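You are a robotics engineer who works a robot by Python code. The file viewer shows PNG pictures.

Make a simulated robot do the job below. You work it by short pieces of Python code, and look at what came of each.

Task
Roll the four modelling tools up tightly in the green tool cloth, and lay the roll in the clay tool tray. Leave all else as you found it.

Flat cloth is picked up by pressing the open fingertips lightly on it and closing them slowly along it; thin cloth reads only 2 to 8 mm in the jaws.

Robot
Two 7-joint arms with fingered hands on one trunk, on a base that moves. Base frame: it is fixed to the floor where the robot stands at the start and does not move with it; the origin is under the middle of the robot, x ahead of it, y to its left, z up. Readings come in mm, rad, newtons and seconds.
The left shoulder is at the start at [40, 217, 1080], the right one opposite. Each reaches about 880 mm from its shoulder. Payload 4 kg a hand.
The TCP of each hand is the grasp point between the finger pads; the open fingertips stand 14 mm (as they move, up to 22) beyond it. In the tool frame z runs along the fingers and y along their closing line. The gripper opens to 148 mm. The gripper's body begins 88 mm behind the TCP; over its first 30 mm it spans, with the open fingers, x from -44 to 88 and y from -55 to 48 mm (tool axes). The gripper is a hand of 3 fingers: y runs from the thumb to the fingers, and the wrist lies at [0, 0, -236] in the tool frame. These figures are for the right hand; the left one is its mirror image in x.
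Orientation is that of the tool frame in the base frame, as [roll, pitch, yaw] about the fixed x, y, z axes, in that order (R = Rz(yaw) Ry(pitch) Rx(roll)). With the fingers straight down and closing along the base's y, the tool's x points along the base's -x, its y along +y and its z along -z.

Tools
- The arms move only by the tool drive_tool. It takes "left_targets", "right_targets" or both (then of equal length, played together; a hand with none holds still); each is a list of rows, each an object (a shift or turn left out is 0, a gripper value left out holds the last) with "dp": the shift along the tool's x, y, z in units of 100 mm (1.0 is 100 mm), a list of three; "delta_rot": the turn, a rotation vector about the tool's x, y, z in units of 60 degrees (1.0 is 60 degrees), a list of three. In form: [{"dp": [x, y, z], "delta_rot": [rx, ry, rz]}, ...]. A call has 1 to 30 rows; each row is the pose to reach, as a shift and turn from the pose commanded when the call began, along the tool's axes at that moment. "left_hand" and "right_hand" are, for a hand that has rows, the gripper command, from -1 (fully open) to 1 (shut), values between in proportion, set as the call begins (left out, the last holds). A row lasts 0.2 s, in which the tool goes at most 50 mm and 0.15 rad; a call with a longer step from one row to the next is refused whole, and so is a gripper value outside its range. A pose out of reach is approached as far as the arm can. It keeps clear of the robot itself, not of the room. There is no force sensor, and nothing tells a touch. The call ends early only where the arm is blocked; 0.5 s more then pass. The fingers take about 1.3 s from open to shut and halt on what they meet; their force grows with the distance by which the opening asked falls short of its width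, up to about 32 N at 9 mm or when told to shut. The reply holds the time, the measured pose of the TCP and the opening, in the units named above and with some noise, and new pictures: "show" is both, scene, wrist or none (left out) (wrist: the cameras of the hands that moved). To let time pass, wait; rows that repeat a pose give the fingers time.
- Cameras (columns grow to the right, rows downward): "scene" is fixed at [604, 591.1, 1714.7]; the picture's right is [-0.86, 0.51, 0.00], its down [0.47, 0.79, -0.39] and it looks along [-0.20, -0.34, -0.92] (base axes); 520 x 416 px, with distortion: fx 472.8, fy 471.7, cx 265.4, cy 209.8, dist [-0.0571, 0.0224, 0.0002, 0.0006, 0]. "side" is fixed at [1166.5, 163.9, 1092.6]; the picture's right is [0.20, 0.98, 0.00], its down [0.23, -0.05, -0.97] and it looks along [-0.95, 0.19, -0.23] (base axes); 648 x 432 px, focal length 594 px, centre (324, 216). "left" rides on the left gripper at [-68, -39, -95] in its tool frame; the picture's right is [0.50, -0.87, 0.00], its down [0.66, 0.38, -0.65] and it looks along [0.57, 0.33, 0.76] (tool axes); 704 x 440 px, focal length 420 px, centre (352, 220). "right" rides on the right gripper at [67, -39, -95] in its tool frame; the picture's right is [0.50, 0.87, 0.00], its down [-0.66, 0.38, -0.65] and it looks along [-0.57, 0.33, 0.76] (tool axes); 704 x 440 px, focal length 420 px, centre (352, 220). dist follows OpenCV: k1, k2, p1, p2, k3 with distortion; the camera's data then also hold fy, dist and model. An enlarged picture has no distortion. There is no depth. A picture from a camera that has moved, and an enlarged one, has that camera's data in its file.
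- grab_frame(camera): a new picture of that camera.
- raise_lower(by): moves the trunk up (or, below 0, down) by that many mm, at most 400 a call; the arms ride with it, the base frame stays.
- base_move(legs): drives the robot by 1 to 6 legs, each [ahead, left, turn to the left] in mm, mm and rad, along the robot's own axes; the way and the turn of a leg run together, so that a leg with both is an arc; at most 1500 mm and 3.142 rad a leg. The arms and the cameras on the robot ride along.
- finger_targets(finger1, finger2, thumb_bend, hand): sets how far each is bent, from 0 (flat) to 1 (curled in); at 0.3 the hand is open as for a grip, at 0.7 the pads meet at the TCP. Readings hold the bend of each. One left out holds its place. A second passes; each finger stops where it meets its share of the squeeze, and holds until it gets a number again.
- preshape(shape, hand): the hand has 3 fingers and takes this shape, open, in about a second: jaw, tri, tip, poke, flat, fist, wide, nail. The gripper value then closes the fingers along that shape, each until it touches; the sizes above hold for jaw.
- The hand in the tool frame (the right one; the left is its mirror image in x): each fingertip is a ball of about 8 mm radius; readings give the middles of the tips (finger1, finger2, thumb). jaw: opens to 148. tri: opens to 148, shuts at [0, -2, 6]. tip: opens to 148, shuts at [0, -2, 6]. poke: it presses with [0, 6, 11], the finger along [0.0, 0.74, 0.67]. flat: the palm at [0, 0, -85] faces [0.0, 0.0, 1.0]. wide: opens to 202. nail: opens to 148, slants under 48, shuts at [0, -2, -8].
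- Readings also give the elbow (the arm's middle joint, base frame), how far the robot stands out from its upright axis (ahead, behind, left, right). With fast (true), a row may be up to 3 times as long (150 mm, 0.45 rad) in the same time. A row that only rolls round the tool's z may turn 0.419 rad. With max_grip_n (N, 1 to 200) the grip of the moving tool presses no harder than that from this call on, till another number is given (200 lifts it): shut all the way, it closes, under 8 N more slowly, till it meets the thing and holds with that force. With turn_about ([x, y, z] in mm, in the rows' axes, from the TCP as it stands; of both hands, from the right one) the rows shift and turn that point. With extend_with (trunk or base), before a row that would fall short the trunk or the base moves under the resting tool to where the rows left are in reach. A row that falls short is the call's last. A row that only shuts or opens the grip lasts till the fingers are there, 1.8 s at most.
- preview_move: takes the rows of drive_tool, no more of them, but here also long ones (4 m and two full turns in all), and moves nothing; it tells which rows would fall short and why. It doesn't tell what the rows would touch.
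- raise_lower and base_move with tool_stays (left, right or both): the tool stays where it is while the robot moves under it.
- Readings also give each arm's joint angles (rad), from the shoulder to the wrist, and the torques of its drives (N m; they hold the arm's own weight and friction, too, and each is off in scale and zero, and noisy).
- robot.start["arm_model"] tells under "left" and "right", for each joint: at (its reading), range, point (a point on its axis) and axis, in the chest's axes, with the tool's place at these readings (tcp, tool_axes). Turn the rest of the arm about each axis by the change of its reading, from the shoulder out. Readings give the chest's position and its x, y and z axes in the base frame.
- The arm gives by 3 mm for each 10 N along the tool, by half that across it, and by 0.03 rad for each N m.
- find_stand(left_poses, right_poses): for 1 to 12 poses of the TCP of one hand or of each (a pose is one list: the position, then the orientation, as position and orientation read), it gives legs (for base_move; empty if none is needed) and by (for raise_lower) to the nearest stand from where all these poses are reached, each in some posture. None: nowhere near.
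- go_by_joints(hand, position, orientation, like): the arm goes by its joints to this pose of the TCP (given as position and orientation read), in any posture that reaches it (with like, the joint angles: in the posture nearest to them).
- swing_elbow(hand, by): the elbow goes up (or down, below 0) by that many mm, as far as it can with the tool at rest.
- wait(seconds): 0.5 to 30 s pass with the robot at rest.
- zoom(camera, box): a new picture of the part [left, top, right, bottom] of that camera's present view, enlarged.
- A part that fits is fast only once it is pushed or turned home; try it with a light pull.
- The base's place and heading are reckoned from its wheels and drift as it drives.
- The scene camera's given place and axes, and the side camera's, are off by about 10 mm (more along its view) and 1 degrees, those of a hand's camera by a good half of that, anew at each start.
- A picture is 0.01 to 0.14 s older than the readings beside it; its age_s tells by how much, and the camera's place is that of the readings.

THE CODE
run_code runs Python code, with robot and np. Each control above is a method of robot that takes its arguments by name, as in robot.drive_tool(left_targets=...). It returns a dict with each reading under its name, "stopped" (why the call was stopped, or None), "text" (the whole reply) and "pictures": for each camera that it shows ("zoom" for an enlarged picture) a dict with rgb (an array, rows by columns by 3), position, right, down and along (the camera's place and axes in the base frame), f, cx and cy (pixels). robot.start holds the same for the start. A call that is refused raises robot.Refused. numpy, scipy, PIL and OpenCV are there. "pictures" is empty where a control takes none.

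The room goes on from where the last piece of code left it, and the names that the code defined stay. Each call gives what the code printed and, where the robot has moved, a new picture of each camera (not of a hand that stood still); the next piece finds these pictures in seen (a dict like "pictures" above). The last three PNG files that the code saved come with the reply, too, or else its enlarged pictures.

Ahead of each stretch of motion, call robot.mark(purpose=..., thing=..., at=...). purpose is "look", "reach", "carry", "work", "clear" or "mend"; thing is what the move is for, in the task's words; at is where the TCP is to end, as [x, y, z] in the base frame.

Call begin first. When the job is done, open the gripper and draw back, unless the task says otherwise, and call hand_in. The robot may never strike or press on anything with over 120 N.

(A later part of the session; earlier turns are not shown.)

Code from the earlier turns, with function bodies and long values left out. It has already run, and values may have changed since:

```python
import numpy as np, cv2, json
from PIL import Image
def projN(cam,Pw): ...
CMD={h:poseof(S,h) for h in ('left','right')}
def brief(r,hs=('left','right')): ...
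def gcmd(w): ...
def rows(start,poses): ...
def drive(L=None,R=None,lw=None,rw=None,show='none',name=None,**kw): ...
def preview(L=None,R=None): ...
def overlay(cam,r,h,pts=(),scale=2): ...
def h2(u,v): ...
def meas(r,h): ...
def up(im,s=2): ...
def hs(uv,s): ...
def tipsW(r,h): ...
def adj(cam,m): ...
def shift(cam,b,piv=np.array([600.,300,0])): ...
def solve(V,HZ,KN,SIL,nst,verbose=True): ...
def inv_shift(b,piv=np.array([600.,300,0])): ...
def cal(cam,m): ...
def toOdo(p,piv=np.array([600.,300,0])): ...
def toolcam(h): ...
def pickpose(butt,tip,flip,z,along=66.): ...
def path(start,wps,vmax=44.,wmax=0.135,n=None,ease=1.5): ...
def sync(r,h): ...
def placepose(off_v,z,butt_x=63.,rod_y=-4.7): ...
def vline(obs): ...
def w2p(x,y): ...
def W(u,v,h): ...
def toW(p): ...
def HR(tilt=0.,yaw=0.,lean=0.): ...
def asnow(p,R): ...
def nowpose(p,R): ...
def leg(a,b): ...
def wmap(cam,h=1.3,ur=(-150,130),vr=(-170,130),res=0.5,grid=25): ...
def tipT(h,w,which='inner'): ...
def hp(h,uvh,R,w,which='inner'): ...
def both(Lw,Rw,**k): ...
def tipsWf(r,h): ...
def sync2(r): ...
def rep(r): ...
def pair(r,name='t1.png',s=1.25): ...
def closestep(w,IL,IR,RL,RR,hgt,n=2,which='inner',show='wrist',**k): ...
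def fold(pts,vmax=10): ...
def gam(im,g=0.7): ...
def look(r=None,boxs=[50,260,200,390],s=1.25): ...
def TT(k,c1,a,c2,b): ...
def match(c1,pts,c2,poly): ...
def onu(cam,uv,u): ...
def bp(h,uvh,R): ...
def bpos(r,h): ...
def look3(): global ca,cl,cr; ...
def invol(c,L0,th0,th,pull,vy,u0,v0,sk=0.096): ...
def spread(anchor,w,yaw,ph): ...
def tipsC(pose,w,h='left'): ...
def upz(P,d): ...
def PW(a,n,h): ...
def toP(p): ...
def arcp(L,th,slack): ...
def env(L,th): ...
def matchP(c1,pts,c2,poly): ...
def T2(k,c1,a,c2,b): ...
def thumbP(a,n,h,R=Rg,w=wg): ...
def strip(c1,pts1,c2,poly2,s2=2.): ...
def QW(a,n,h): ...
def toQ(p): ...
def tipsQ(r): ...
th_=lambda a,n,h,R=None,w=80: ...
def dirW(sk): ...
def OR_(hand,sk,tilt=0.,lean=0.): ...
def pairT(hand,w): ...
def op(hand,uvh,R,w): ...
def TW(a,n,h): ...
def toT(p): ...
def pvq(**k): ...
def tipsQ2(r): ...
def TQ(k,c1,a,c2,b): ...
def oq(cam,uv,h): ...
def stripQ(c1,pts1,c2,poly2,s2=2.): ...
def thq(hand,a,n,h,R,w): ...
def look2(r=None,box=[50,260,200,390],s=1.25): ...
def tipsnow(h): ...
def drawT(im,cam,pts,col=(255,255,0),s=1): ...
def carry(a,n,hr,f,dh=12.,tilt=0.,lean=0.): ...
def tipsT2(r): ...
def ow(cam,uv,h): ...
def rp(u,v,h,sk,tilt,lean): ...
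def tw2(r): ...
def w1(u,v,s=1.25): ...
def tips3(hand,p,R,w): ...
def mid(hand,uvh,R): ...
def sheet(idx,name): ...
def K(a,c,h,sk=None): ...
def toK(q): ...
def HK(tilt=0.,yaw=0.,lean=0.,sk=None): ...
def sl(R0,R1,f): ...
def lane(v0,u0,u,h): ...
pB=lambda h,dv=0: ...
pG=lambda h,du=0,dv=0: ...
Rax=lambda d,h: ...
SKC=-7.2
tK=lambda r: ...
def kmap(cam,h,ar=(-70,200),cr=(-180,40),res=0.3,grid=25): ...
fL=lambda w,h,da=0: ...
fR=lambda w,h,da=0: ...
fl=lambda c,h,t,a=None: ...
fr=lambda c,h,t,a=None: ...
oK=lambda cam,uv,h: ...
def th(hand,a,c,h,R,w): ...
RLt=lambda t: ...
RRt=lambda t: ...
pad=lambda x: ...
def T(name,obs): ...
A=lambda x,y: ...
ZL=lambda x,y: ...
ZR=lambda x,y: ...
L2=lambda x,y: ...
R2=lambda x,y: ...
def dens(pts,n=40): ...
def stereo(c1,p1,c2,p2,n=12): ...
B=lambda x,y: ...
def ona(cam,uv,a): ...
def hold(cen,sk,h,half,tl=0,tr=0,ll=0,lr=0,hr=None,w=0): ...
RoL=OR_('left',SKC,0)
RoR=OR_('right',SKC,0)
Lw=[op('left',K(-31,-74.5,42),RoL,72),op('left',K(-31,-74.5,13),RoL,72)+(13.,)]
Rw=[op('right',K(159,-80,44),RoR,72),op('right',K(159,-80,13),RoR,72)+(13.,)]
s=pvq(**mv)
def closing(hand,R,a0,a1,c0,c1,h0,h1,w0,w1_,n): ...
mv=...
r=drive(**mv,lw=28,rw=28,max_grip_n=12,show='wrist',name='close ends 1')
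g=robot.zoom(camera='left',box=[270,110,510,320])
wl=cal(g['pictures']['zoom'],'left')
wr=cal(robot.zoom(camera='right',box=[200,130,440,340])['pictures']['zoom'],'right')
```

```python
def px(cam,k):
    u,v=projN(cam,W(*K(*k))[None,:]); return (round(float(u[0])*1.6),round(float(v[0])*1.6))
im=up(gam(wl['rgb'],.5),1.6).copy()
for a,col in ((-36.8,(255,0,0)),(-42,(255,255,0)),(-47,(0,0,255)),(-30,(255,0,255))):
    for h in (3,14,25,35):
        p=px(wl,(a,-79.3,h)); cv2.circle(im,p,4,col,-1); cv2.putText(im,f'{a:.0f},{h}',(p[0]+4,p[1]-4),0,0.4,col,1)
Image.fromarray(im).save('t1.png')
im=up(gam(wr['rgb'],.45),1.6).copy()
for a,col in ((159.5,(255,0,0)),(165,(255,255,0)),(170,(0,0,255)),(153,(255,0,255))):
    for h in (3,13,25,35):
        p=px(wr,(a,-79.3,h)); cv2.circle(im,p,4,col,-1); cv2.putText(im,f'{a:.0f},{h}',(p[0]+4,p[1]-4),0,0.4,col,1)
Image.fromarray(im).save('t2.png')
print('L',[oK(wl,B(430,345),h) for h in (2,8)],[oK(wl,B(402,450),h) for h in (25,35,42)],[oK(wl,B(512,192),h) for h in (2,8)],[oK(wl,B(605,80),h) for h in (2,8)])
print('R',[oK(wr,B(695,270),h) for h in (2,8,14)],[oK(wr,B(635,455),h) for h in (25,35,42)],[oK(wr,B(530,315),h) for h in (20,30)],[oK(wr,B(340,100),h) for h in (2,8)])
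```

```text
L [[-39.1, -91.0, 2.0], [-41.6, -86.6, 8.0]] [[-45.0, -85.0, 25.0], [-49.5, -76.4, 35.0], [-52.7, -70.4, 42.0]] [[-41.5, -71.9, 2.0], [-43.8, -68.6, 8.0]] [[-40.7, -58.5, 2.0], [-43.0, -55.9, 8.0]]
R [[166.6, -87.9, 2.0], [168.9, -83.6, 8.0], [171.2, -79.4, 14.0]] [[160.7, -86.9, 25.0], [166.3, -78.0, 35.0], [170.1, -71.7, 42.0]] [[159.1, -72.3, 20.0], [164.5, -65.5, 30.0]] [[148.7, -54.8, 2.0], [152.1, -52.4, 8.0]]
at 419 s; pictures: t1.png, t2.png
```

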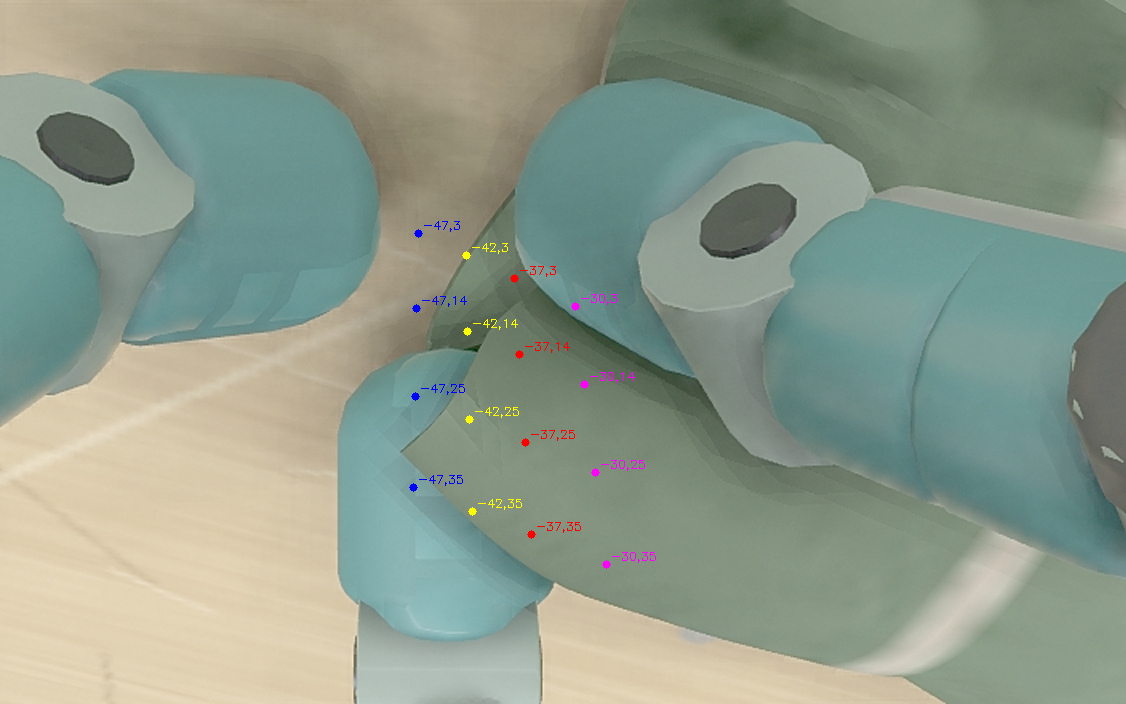

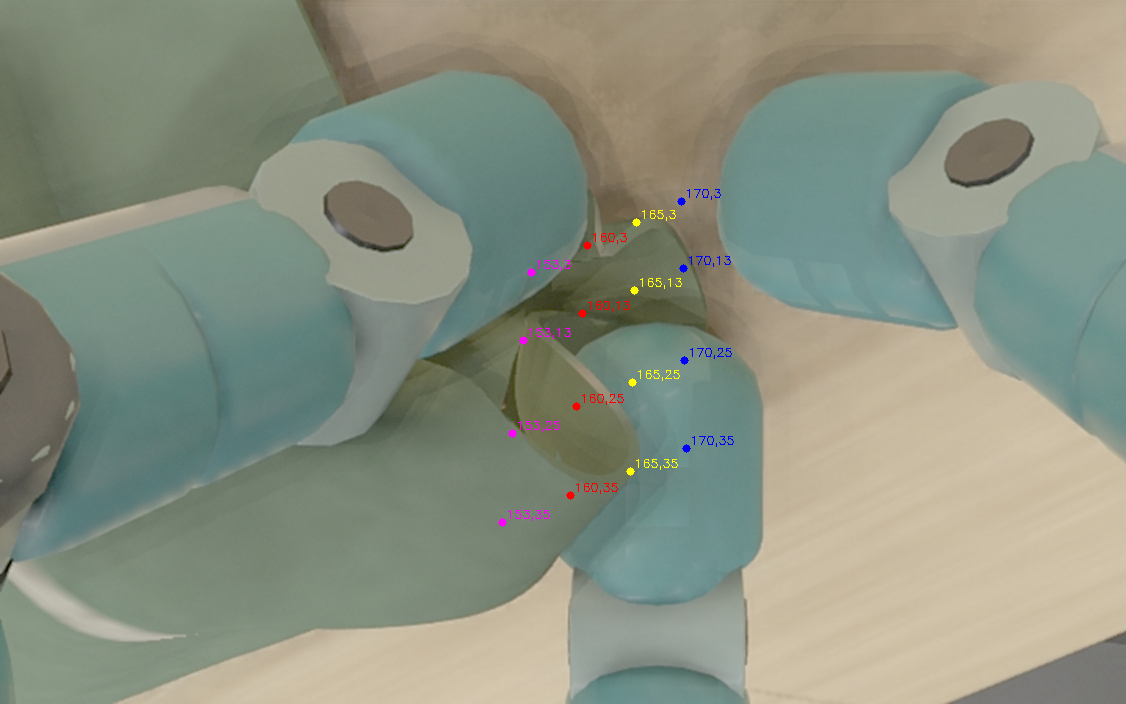

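```python
robot.mark(purpose='reach',thing='ends of the roll',at=op('right',K(154.5,-80,11.3),RoR,0)[0].tolist())
mv=dict(L=path(CMD['left'],[op('left',K(-27.5,-77,11.0),RoL,32)],n=3),R=path(CMD['right'],[op('right',K(154.5,-80,11.8),RoR,32)],n=3))
r=drive(**mv,lw=32,rw=32,max_grip_n=200,show='wrist',name='ends inboard')
print(tK(r),r['left_grip_width'],r['right_grip_width'],r['time_s'])
C=look2(r,box=[10,245,160,365])
```

```text
{'left': [[-63.2, -79.4, 11.2], [-27.8, -99.4, 11.2], [-28.3, -57.2, 11.3]], 'right': [[188.8, -79.6, 12.1], [153.8, -101.6, 11.6], [152.9, -59.1, 11.8]]} 31.7 31.5 420.5
at 420 s; pictures: scene, right, left, side, t1.png, t2.png
```

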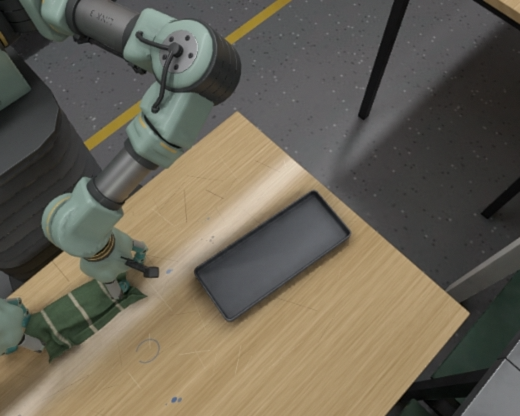

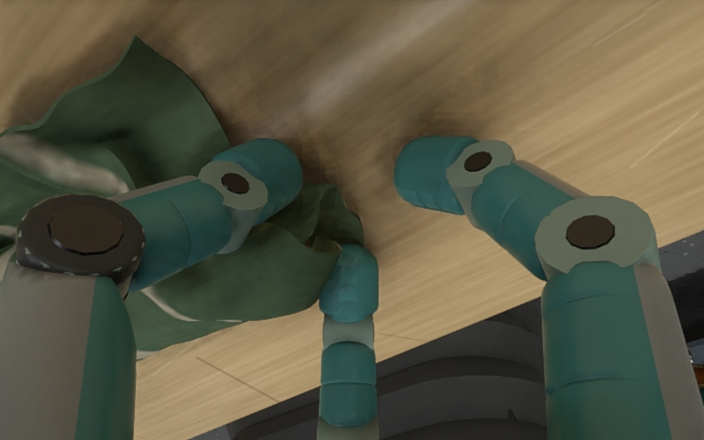

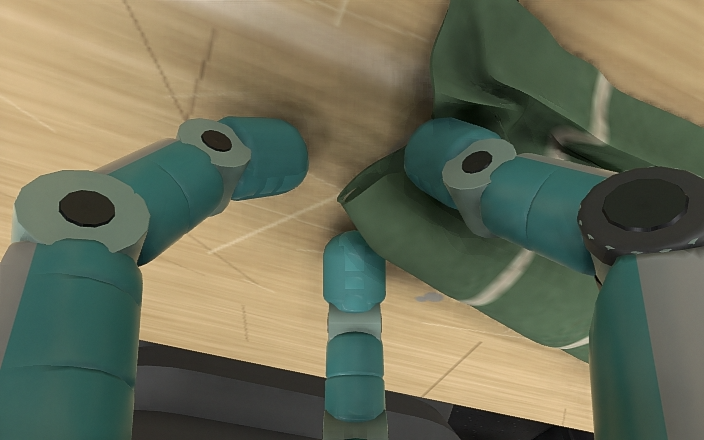

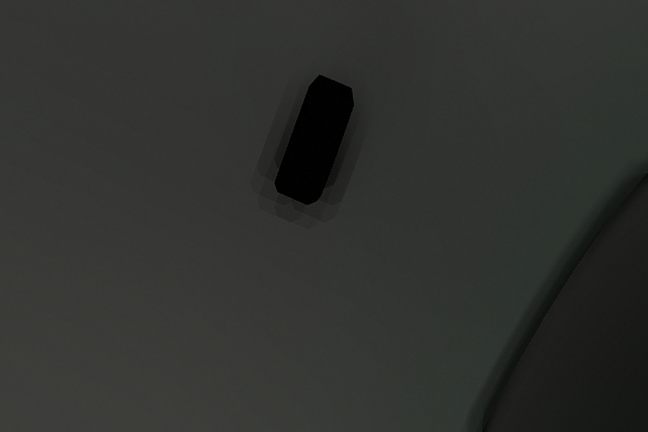

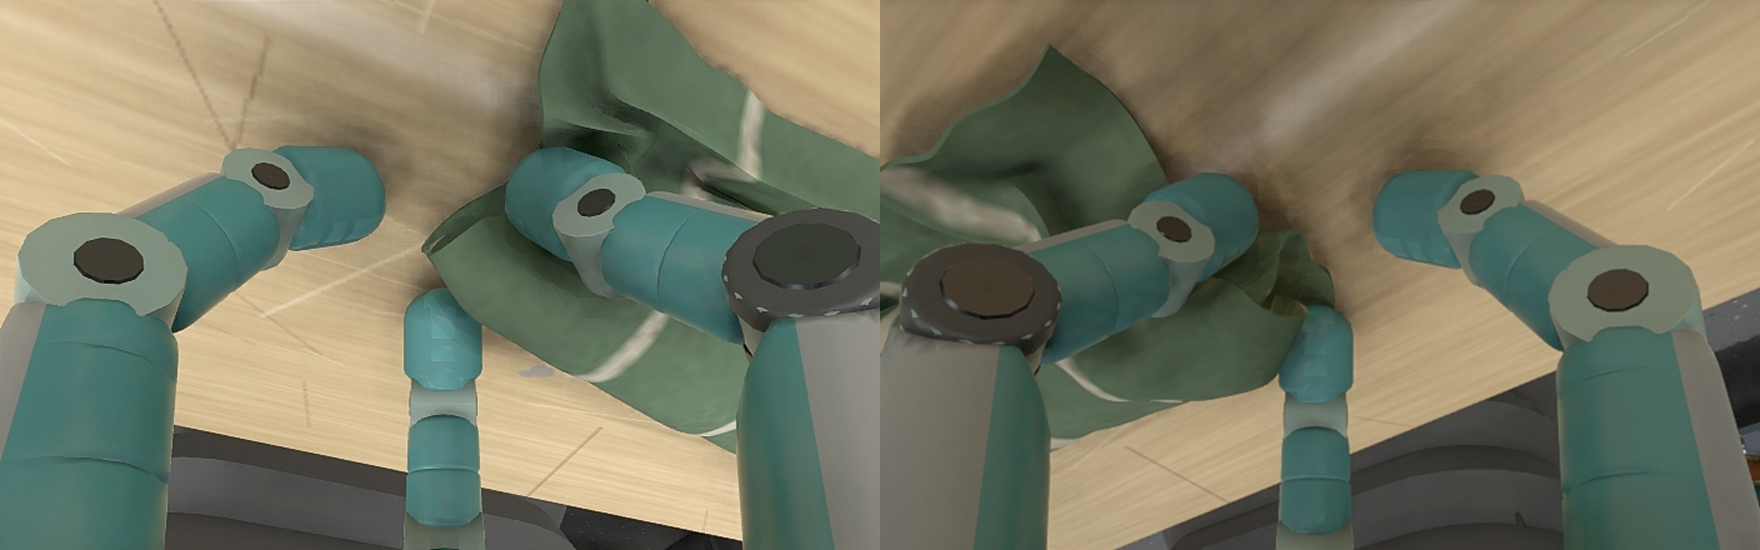

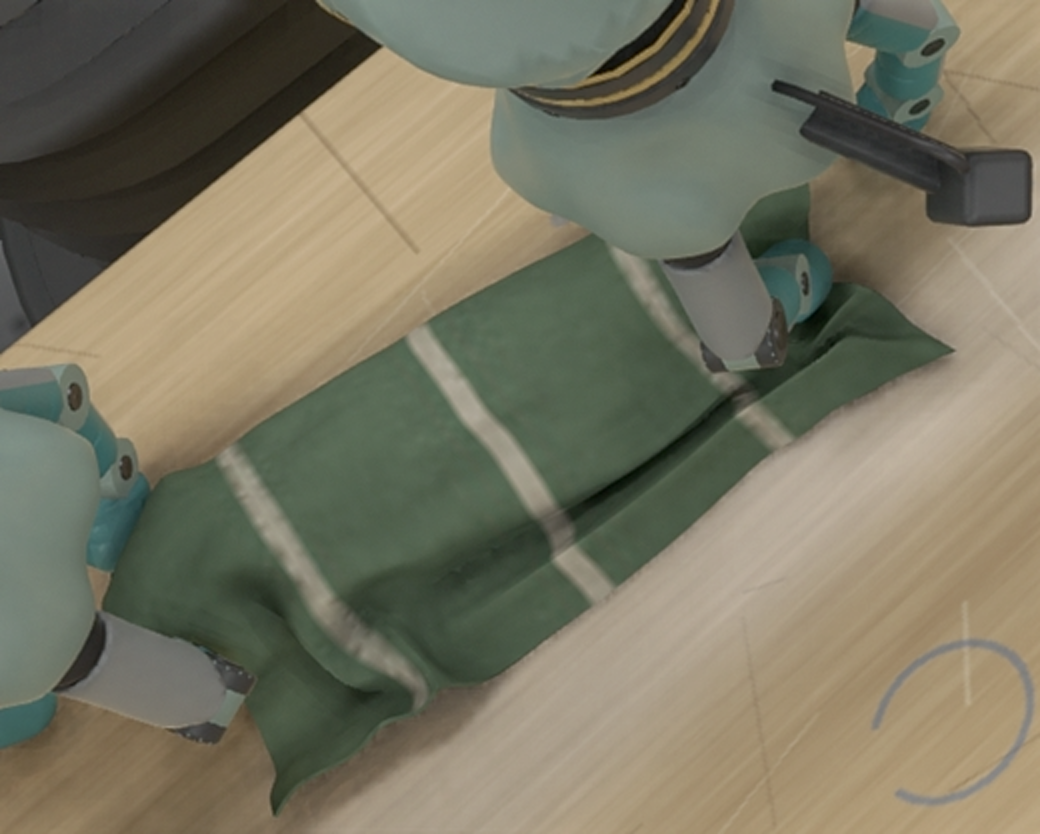

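```python
wl=cal(robot.zoom(camera='left',box=[270,110,510,320])['pictures']['zoom'],'left')
wr=cal(robot.zoom(camera='right',box=[210,150,410,330])['pictures']['zoom'],'right')
im=up(gam(wl['rgb'],.5),1.6).copy()
for a,col in ((-28,(255,0,0)),(-35,(255,255,0)),(-42,(0,0,255))):
    for h in (2,11,25):
        p=px(wl,(a,-78.3,h)); cv2.circle(im,p,3,col,-1); cv2.putText(im,f'{a:.0f},{h}',(p[0]+4,p[1]-4),0,0.4,col,1)
Image.fromarray(im).save('t1.png')
g=wr['rgb'].astype(float); g=np.clip((g-8)/(110-8),0,1)**0.75*255
im=up(g.astype(np.uint8),1.6).copy()
for a,col in ((153.5,(255,0,0)),(160,(255,255,0)),(167,(0,0,255))):
    for h in (2,12,25):
        p=px(wr,(a,-80.3,h)); cv2.circle(im,p,3,col,-1); cv2.putText(im,f'{a:.0f},{h}',(p[0]+4,p[1]-4),0,0.4,col,1)
Image.fromarray(im).save('t2.png')
zr=cal(robot.zoom(camera='scene',box=[5,305,75,361])['pictures']['zoom'],'scene')
Image.fromarray(up(gam(zr['rgb'],.55),2)).save('t3.png')
```

```text
at 420 s; pictures: t1.png, t2.png, t3.png
```

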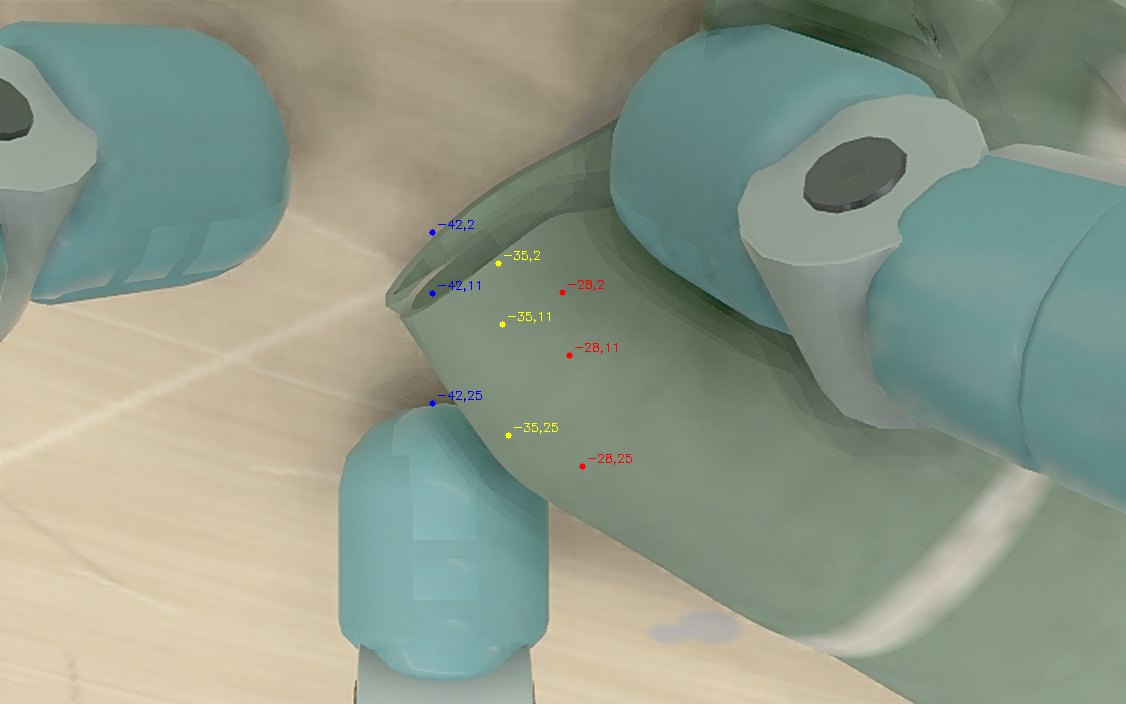

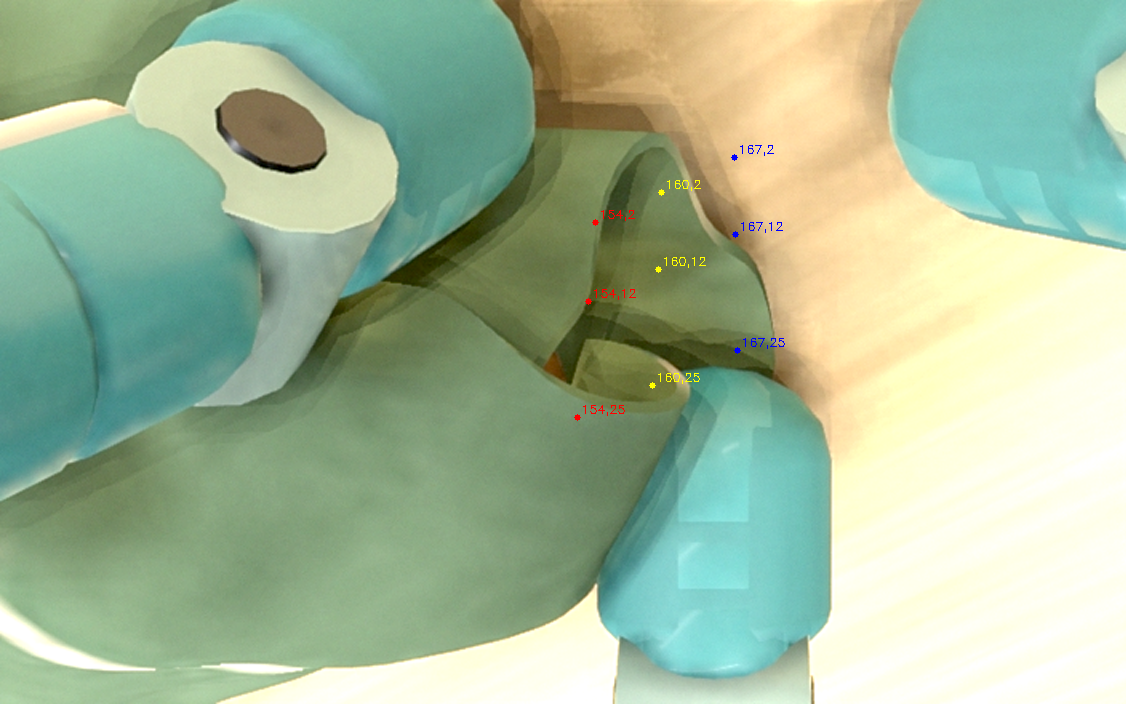

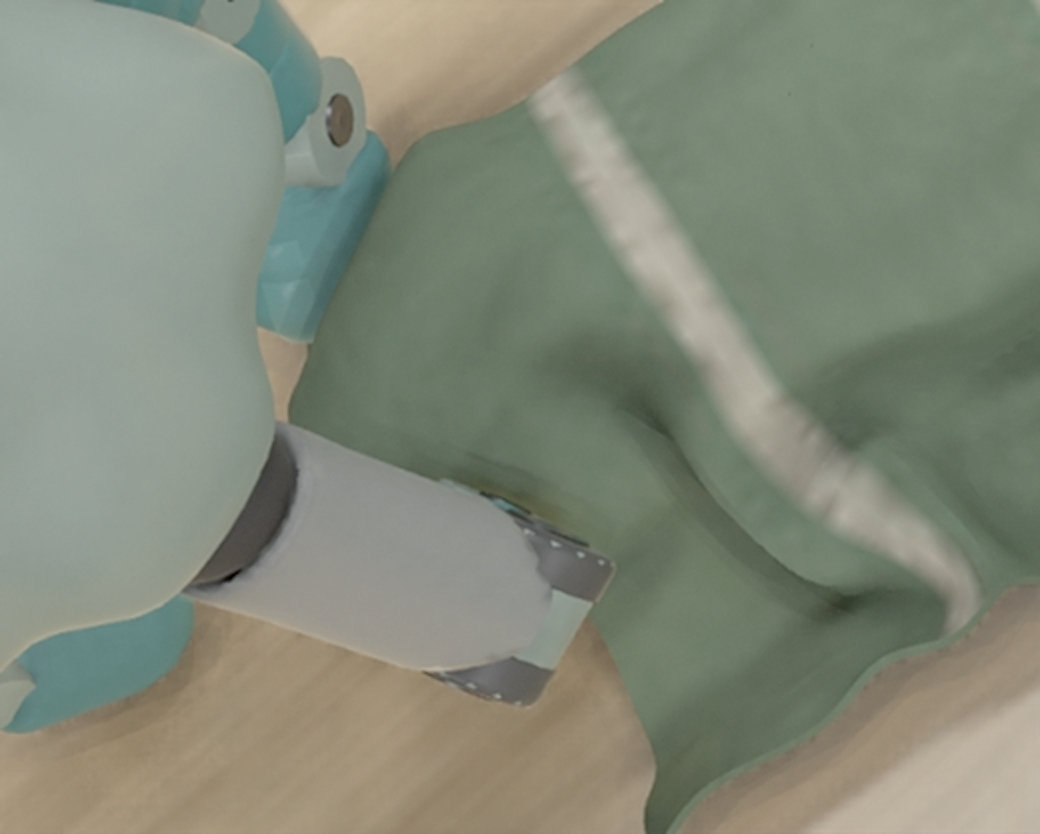

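```python
print('butt',[oK(wr,B(556,365),h) for h in (6,9,14,20)])
print('back fold',[oK(wr,B(660,135),h) for h in (3,6,10)],'bottom',[oK(wr,B(*q),1.5) for q in [(715,235),(760,275),(775,350)]])
print('flap edge',[oK(wr,B(597,250),h) for h in (8,12,16)],[oK(wr,B(585,310),h) for h in (10,15,20)])
print('front wall',[oK(wr,B(588,342),h) for h in (10,15,20)],[oK(wr,B(688,395),h) for h in (20,25,30)])
print('L tip',[oK(wl,B(388,298),h) for h in (3,8,14)])
T('L tip',[(wl,B(388,298)),(C['scene'],h2(808,186))])
```

```text
butt [[143.8, -89.4, 6.0], [145.6, -87.1, 9.0], [148.5, -83.3, 14.0], [152.1, -78.9, 20.0]]
back fold [[163.3, -74.7, 3.0], [164.4, -73.0, 6.0], [166.1, -70.6, 10.0]] bottom [[161.4, -86.9, 1.5], [162.4, -92.7, 1.5], [159.2, -101.1, 1.5]]
flap edge [[155.0, -78.9, 8.0], [157.0, -76.2, 12.0], [159.0, -73.6, 16.0]] [[151.6, -82.4, 10.0], [154.4, -78.9, 15.0], [157.1, -75.3, 20.0]]
front wall [[149.9, -85.5, 10.0], [152.8, -81.8, 15.0], [155.5, -78.1, 20.0]] [[159.1, -86.5, 20.0], [161.7, -82.4, 25.0], [164.3, -78.2, 30.0]]
L tip [[-42.1, -86.3, 3.0], [-44.0, -82.8, 8.0], [-46.0, -78.6, 14.0]]
L tip [-44.9 -74.9  15.9] [2.9 2.9]
at 420 s; pictures: none, as the robot has not moved
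```

```python
def rows_close(hand,R,a,c,hs,ws):
    return [op(hand,K(a,c,h),R,w) for h,w in zip(hs,ws)]
ws=[23,15,7,0,0,0,0]
mv=dict(L=rows_close('left',RoL,-28,-77,[9.8,9.2,9.2,9.2,9.8,10.8,11.8],ws),R=rows_close('right',RoR,155,-80.5,[10.2,9.2,9.2,9.2,9.8,10.8,11.8],ws))
r=drive(**mv,lw=0,rw=0,max_grip_n=14,show='wrist',name='close ends 2')
print(tK(r),r['left_grip_width'],r['right_grip_width'],r['left_bend'],r['right_bend'],r['time_s'])
C=look2(r,box=[10,245,160,365])
```

```text
{'left': [[-41.0, -77.2, 10.4], [-28.2, -87.3, 10.4], [-27.9, -71.0, 12.0]], 'right': [[162.0, -81.5, 13.5], [155.1, -90.4, 13.0], [153.9, -74.5, 12.4]]} 0.0 0.1 [0.69, 0.68, 0.7] [0.71, 0.69, 0.7] 422.4
at 423 s; pictures: scene, right, left, side, t1.png, t2.png
```

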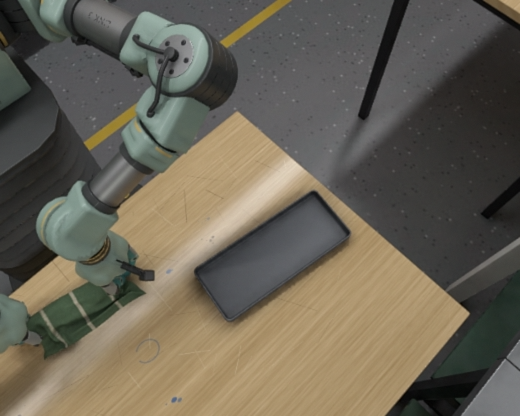

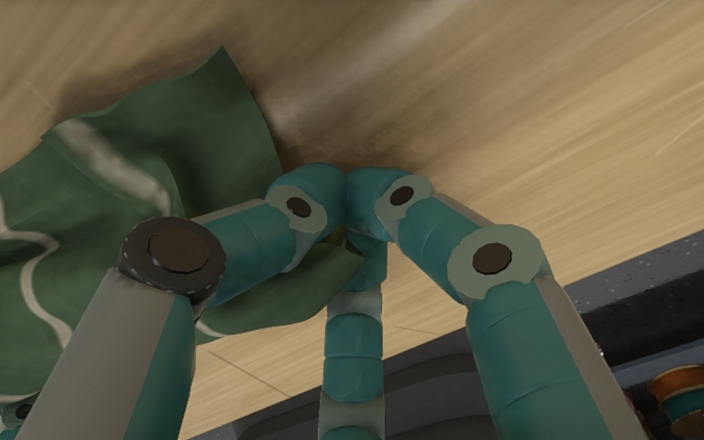

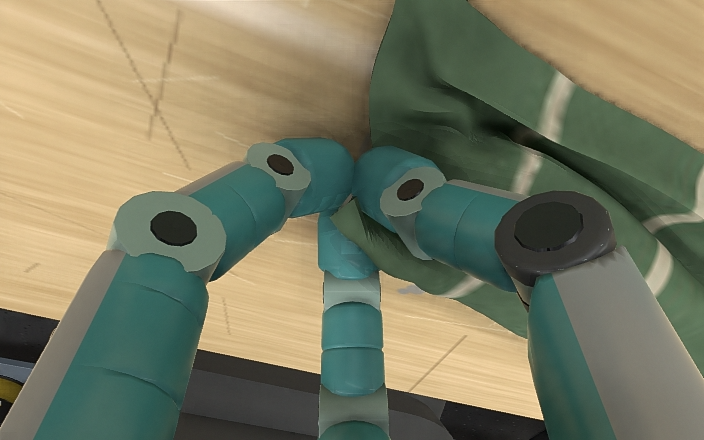

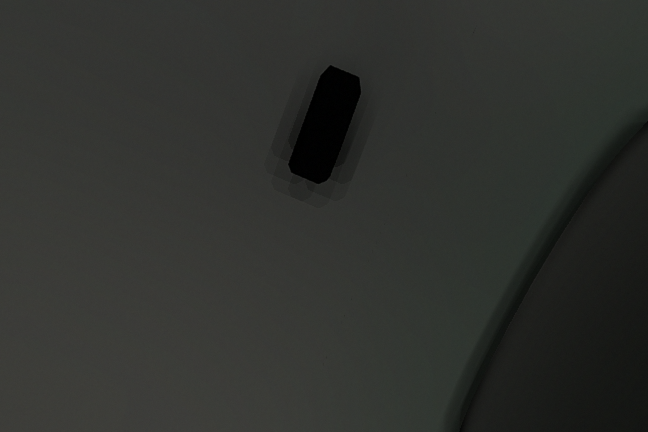

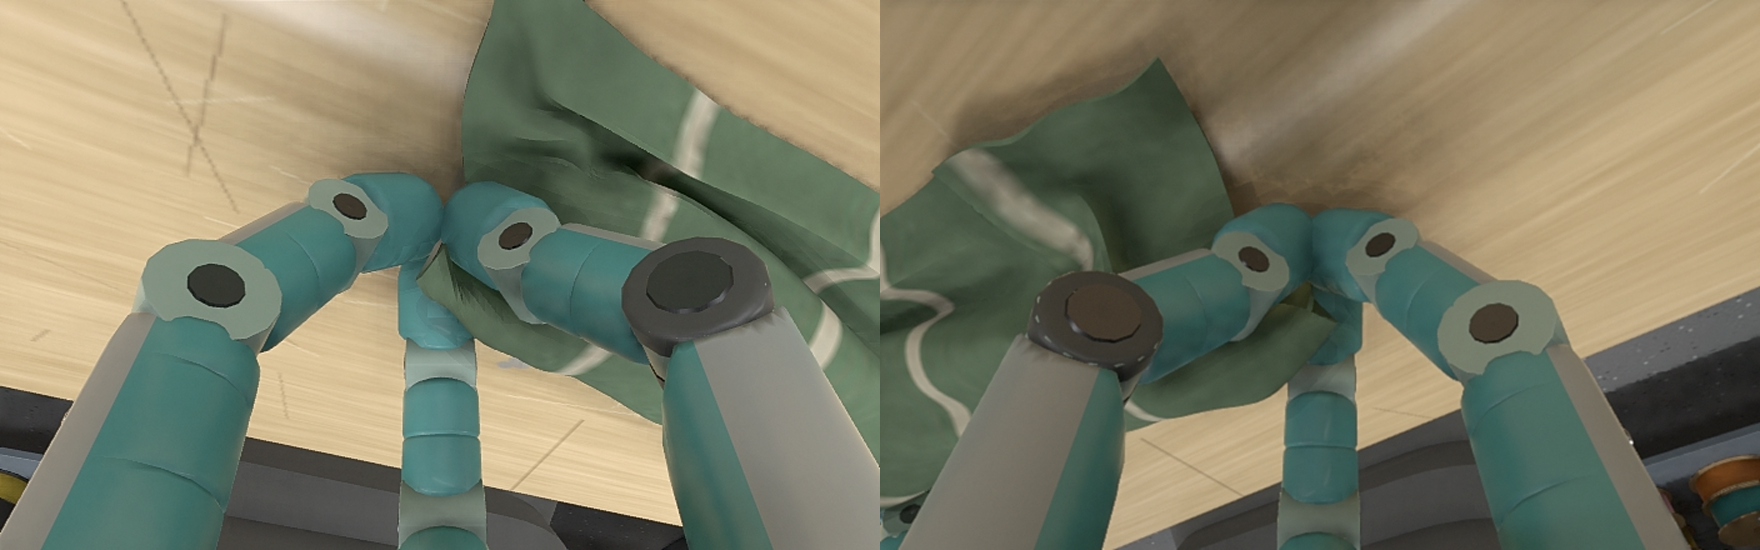

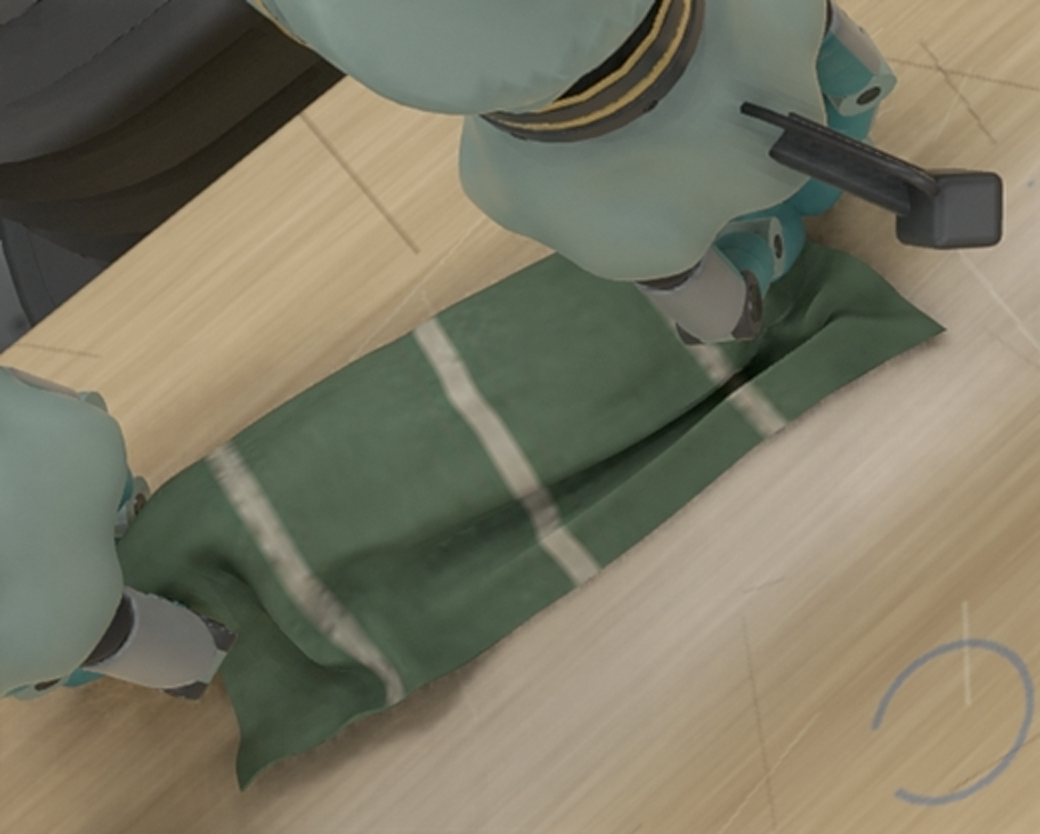

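```python
wr0=cal(robot.zoom(camera='right',box=[250,170,430,320])['pictures']['zoom'],'right')
wl0=cal(robot.zoom(camera='left',box=[280,150,460,300])['pictures']['zoom'],'left')
mv=dict(L=path(CMD['left'],[op('left',K(-27,-77,38),RoL,0)],n=6),R=path(CMD['right'],[op('right',K(154,-80.5,38),RoR,0)],n=6))
robot.mark(purpose='carry',thing='the roll',at=mv['R'][-1][0].tolist())
r=drive(**mv,show='wrist',name='lift roll')
print(tK(r),r['left_grip_width'],r['right_grip_width'],r['left_bend'],r['right_bend'],r['time_s'])
C=look2(r,box=[10,245,160,365])
wr=cal(robot.zoom(camera='right',box=[250,170,430,320])['pictures']['zoom'],'right')
wl=cal(robot.zoom(camera='left',box=[280,150,460,300])['pictures']['zoom'],'left')
Image.fromarray(np.vstack([np.hstack([gam(wl0['rgb'],.5),gam(wr0['rgb'],.45)]),np.hstack([gam(wl['rgb'],.5),gam(wr['rgb'],.45)])])).save('t3.png')
```

```text
{'left': [[-40.4, -78.6, 37.5], [-27.6, -88.7, 37.4], [-27.8, -72.6, 39.0]], 'right': [[162.3, -80.5, 36.0], [154.7, -88.9, 37.0], [153.5, -73.0, 36.3]]} 0.0 0.1 [0.69, 0.69, 0.7] [0.71, 0.69, 0.7] 425.1
at 426 s; pictures: scene, right, left, side, t1.png, t2.png, t3.png
```

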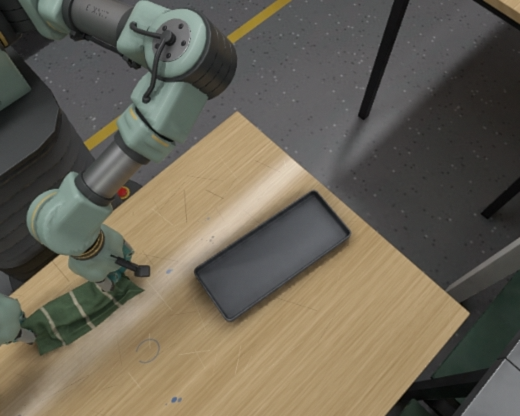

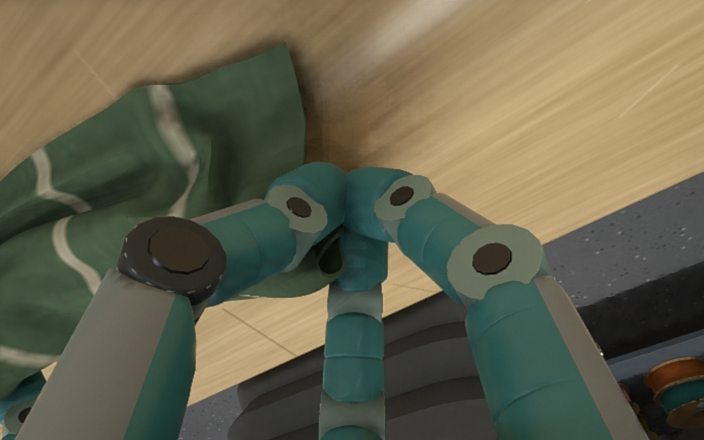

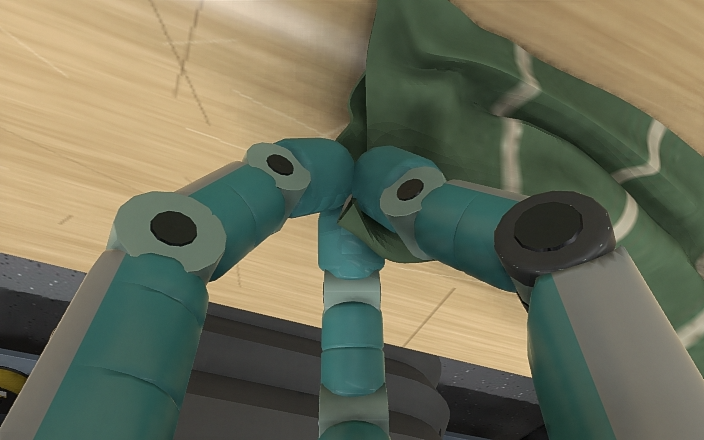

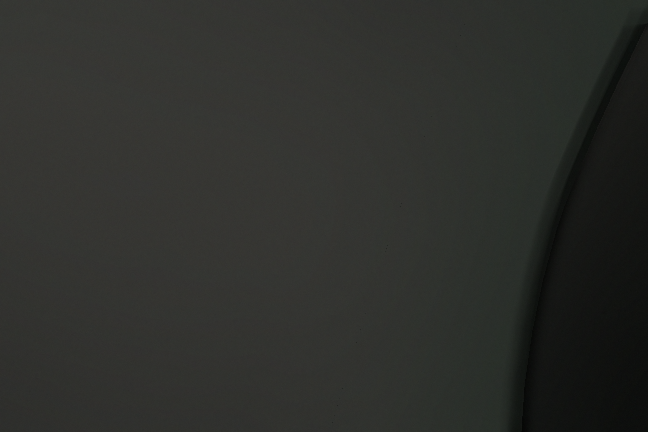

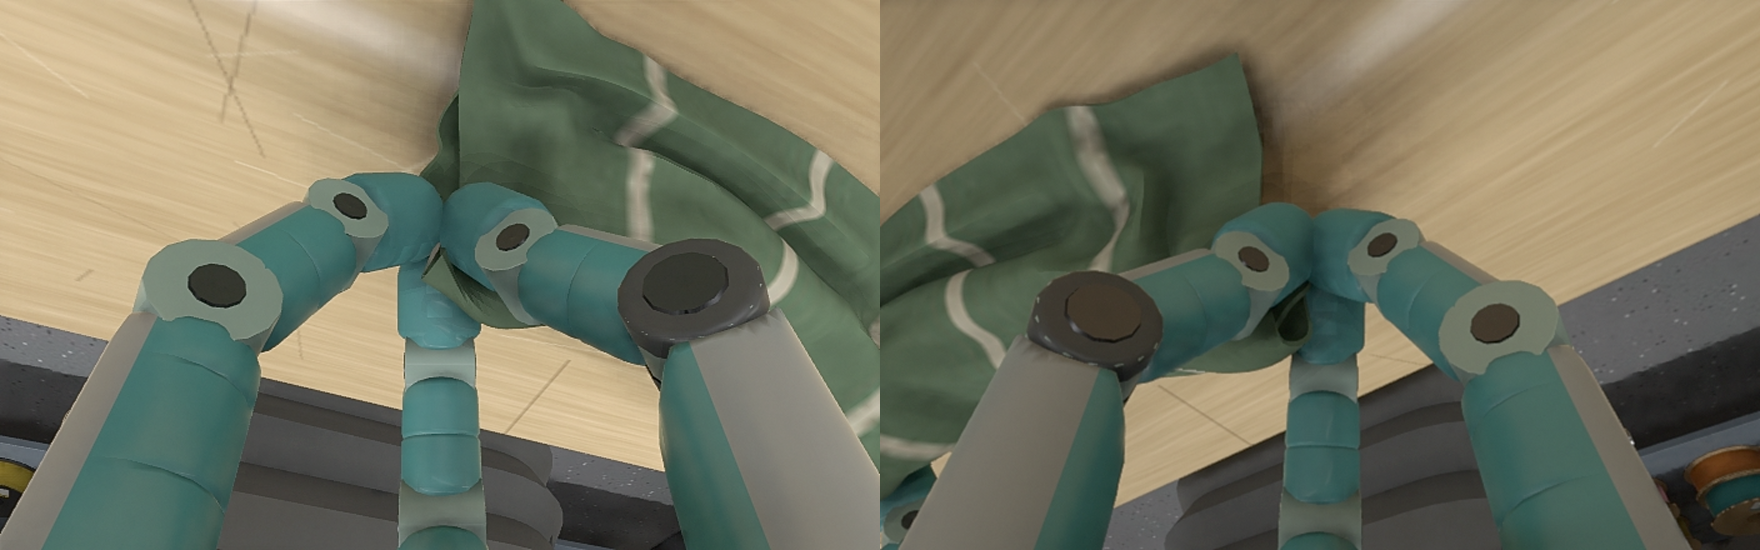

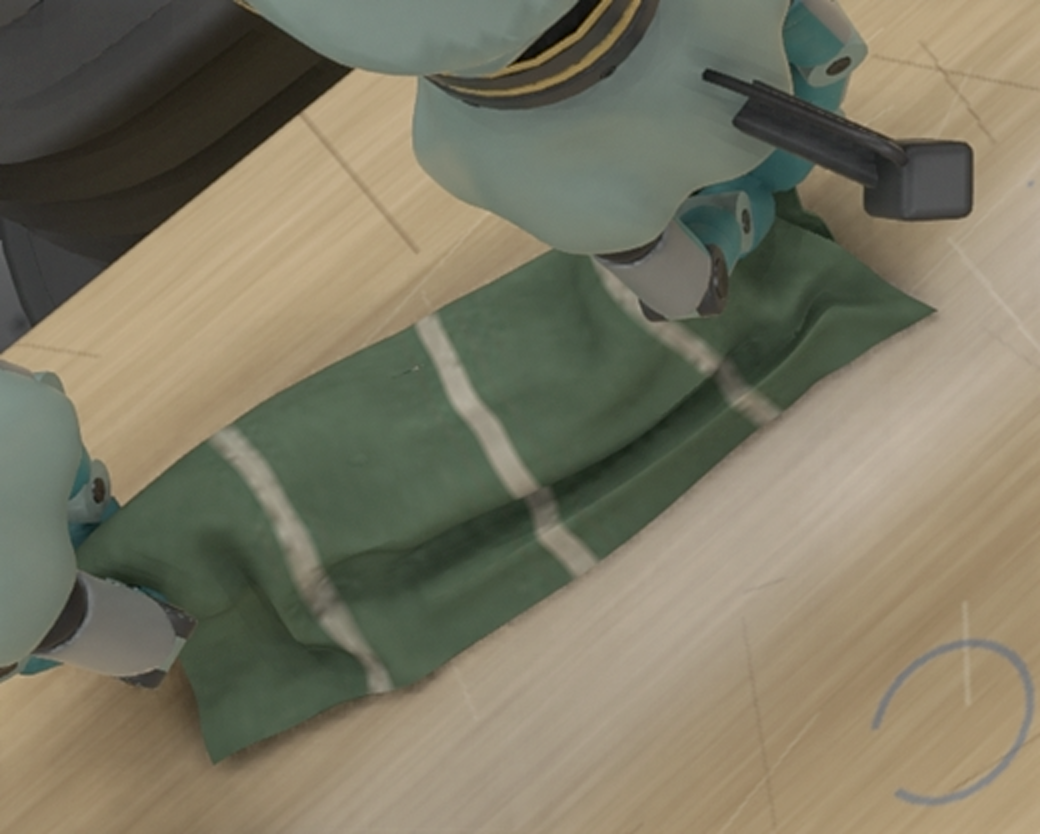

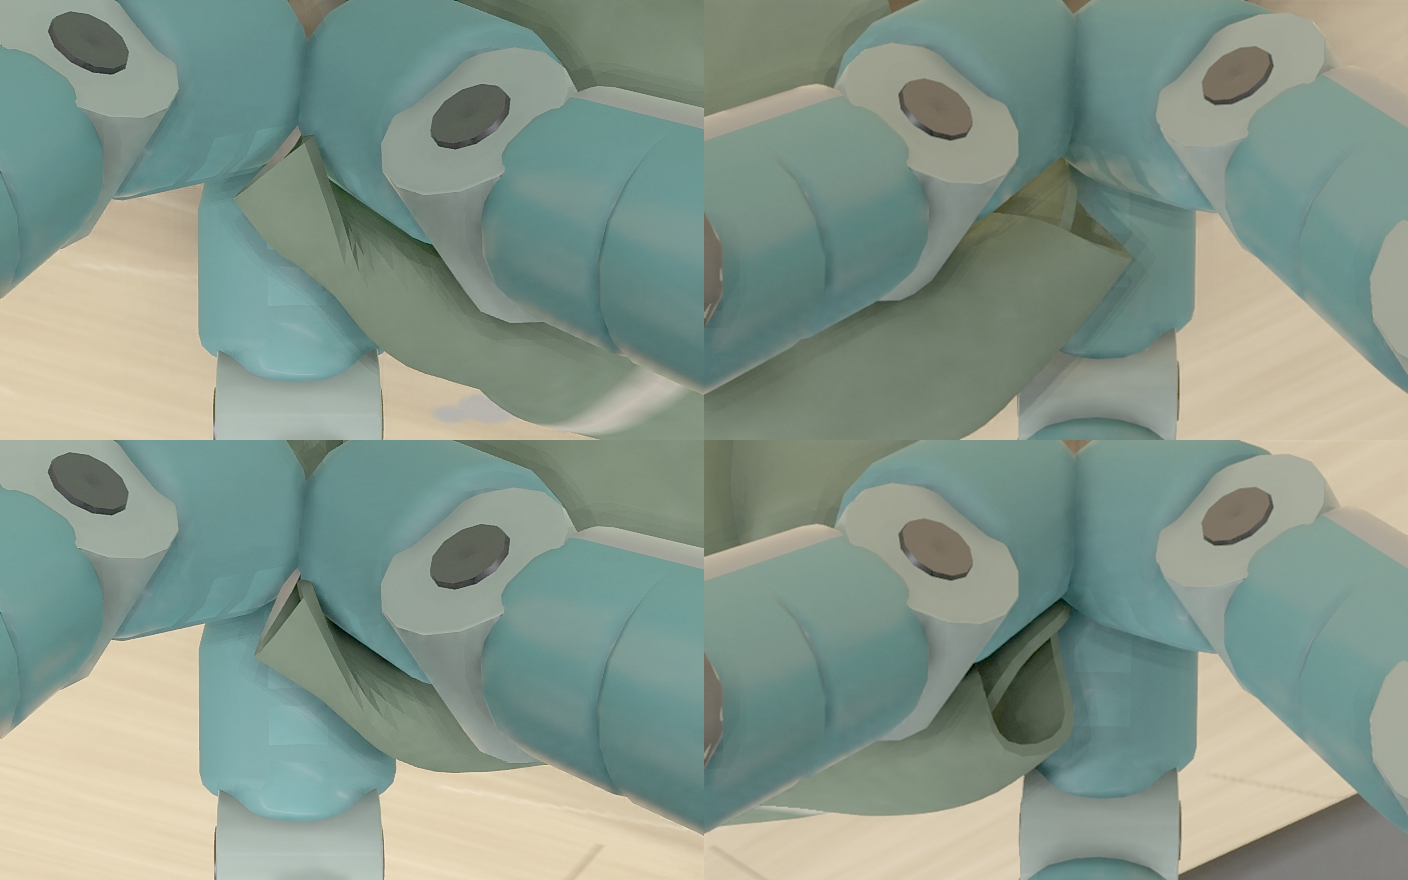

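```python
wl=cal(robot.zoom(camera='left',box=[270,0,590,200])['pictures']['zoom'],'left')
zl=cal(robot.zoom(camera='scene',box=[90,255,155,307])['pictures']['zoom'],'scene')
zr=cal(robot.zoom(camera='scene',box=[5,305,75,361])['pictures']['zoom'],'scene')
wr=cal(robot.zoom(camera='right',box=[60,30,420,310])['pictures']['zoom'],'right')
Image.fromarray(up(gam(wl['rgb'],.5),1.6)).save('t1.png')
Image.fromarray(up(gam(wr['rgb'],.45),1.6)).save('t2.png')
Image.fromarray(np.hstack([up(gam(zr['rgb'],.55),1.7),up(gam(zl['rgb'],.55),1.7)])).save('t3.png')
```

```text
at 429 s; pictures: t1.png, t2.png, t3.png
```

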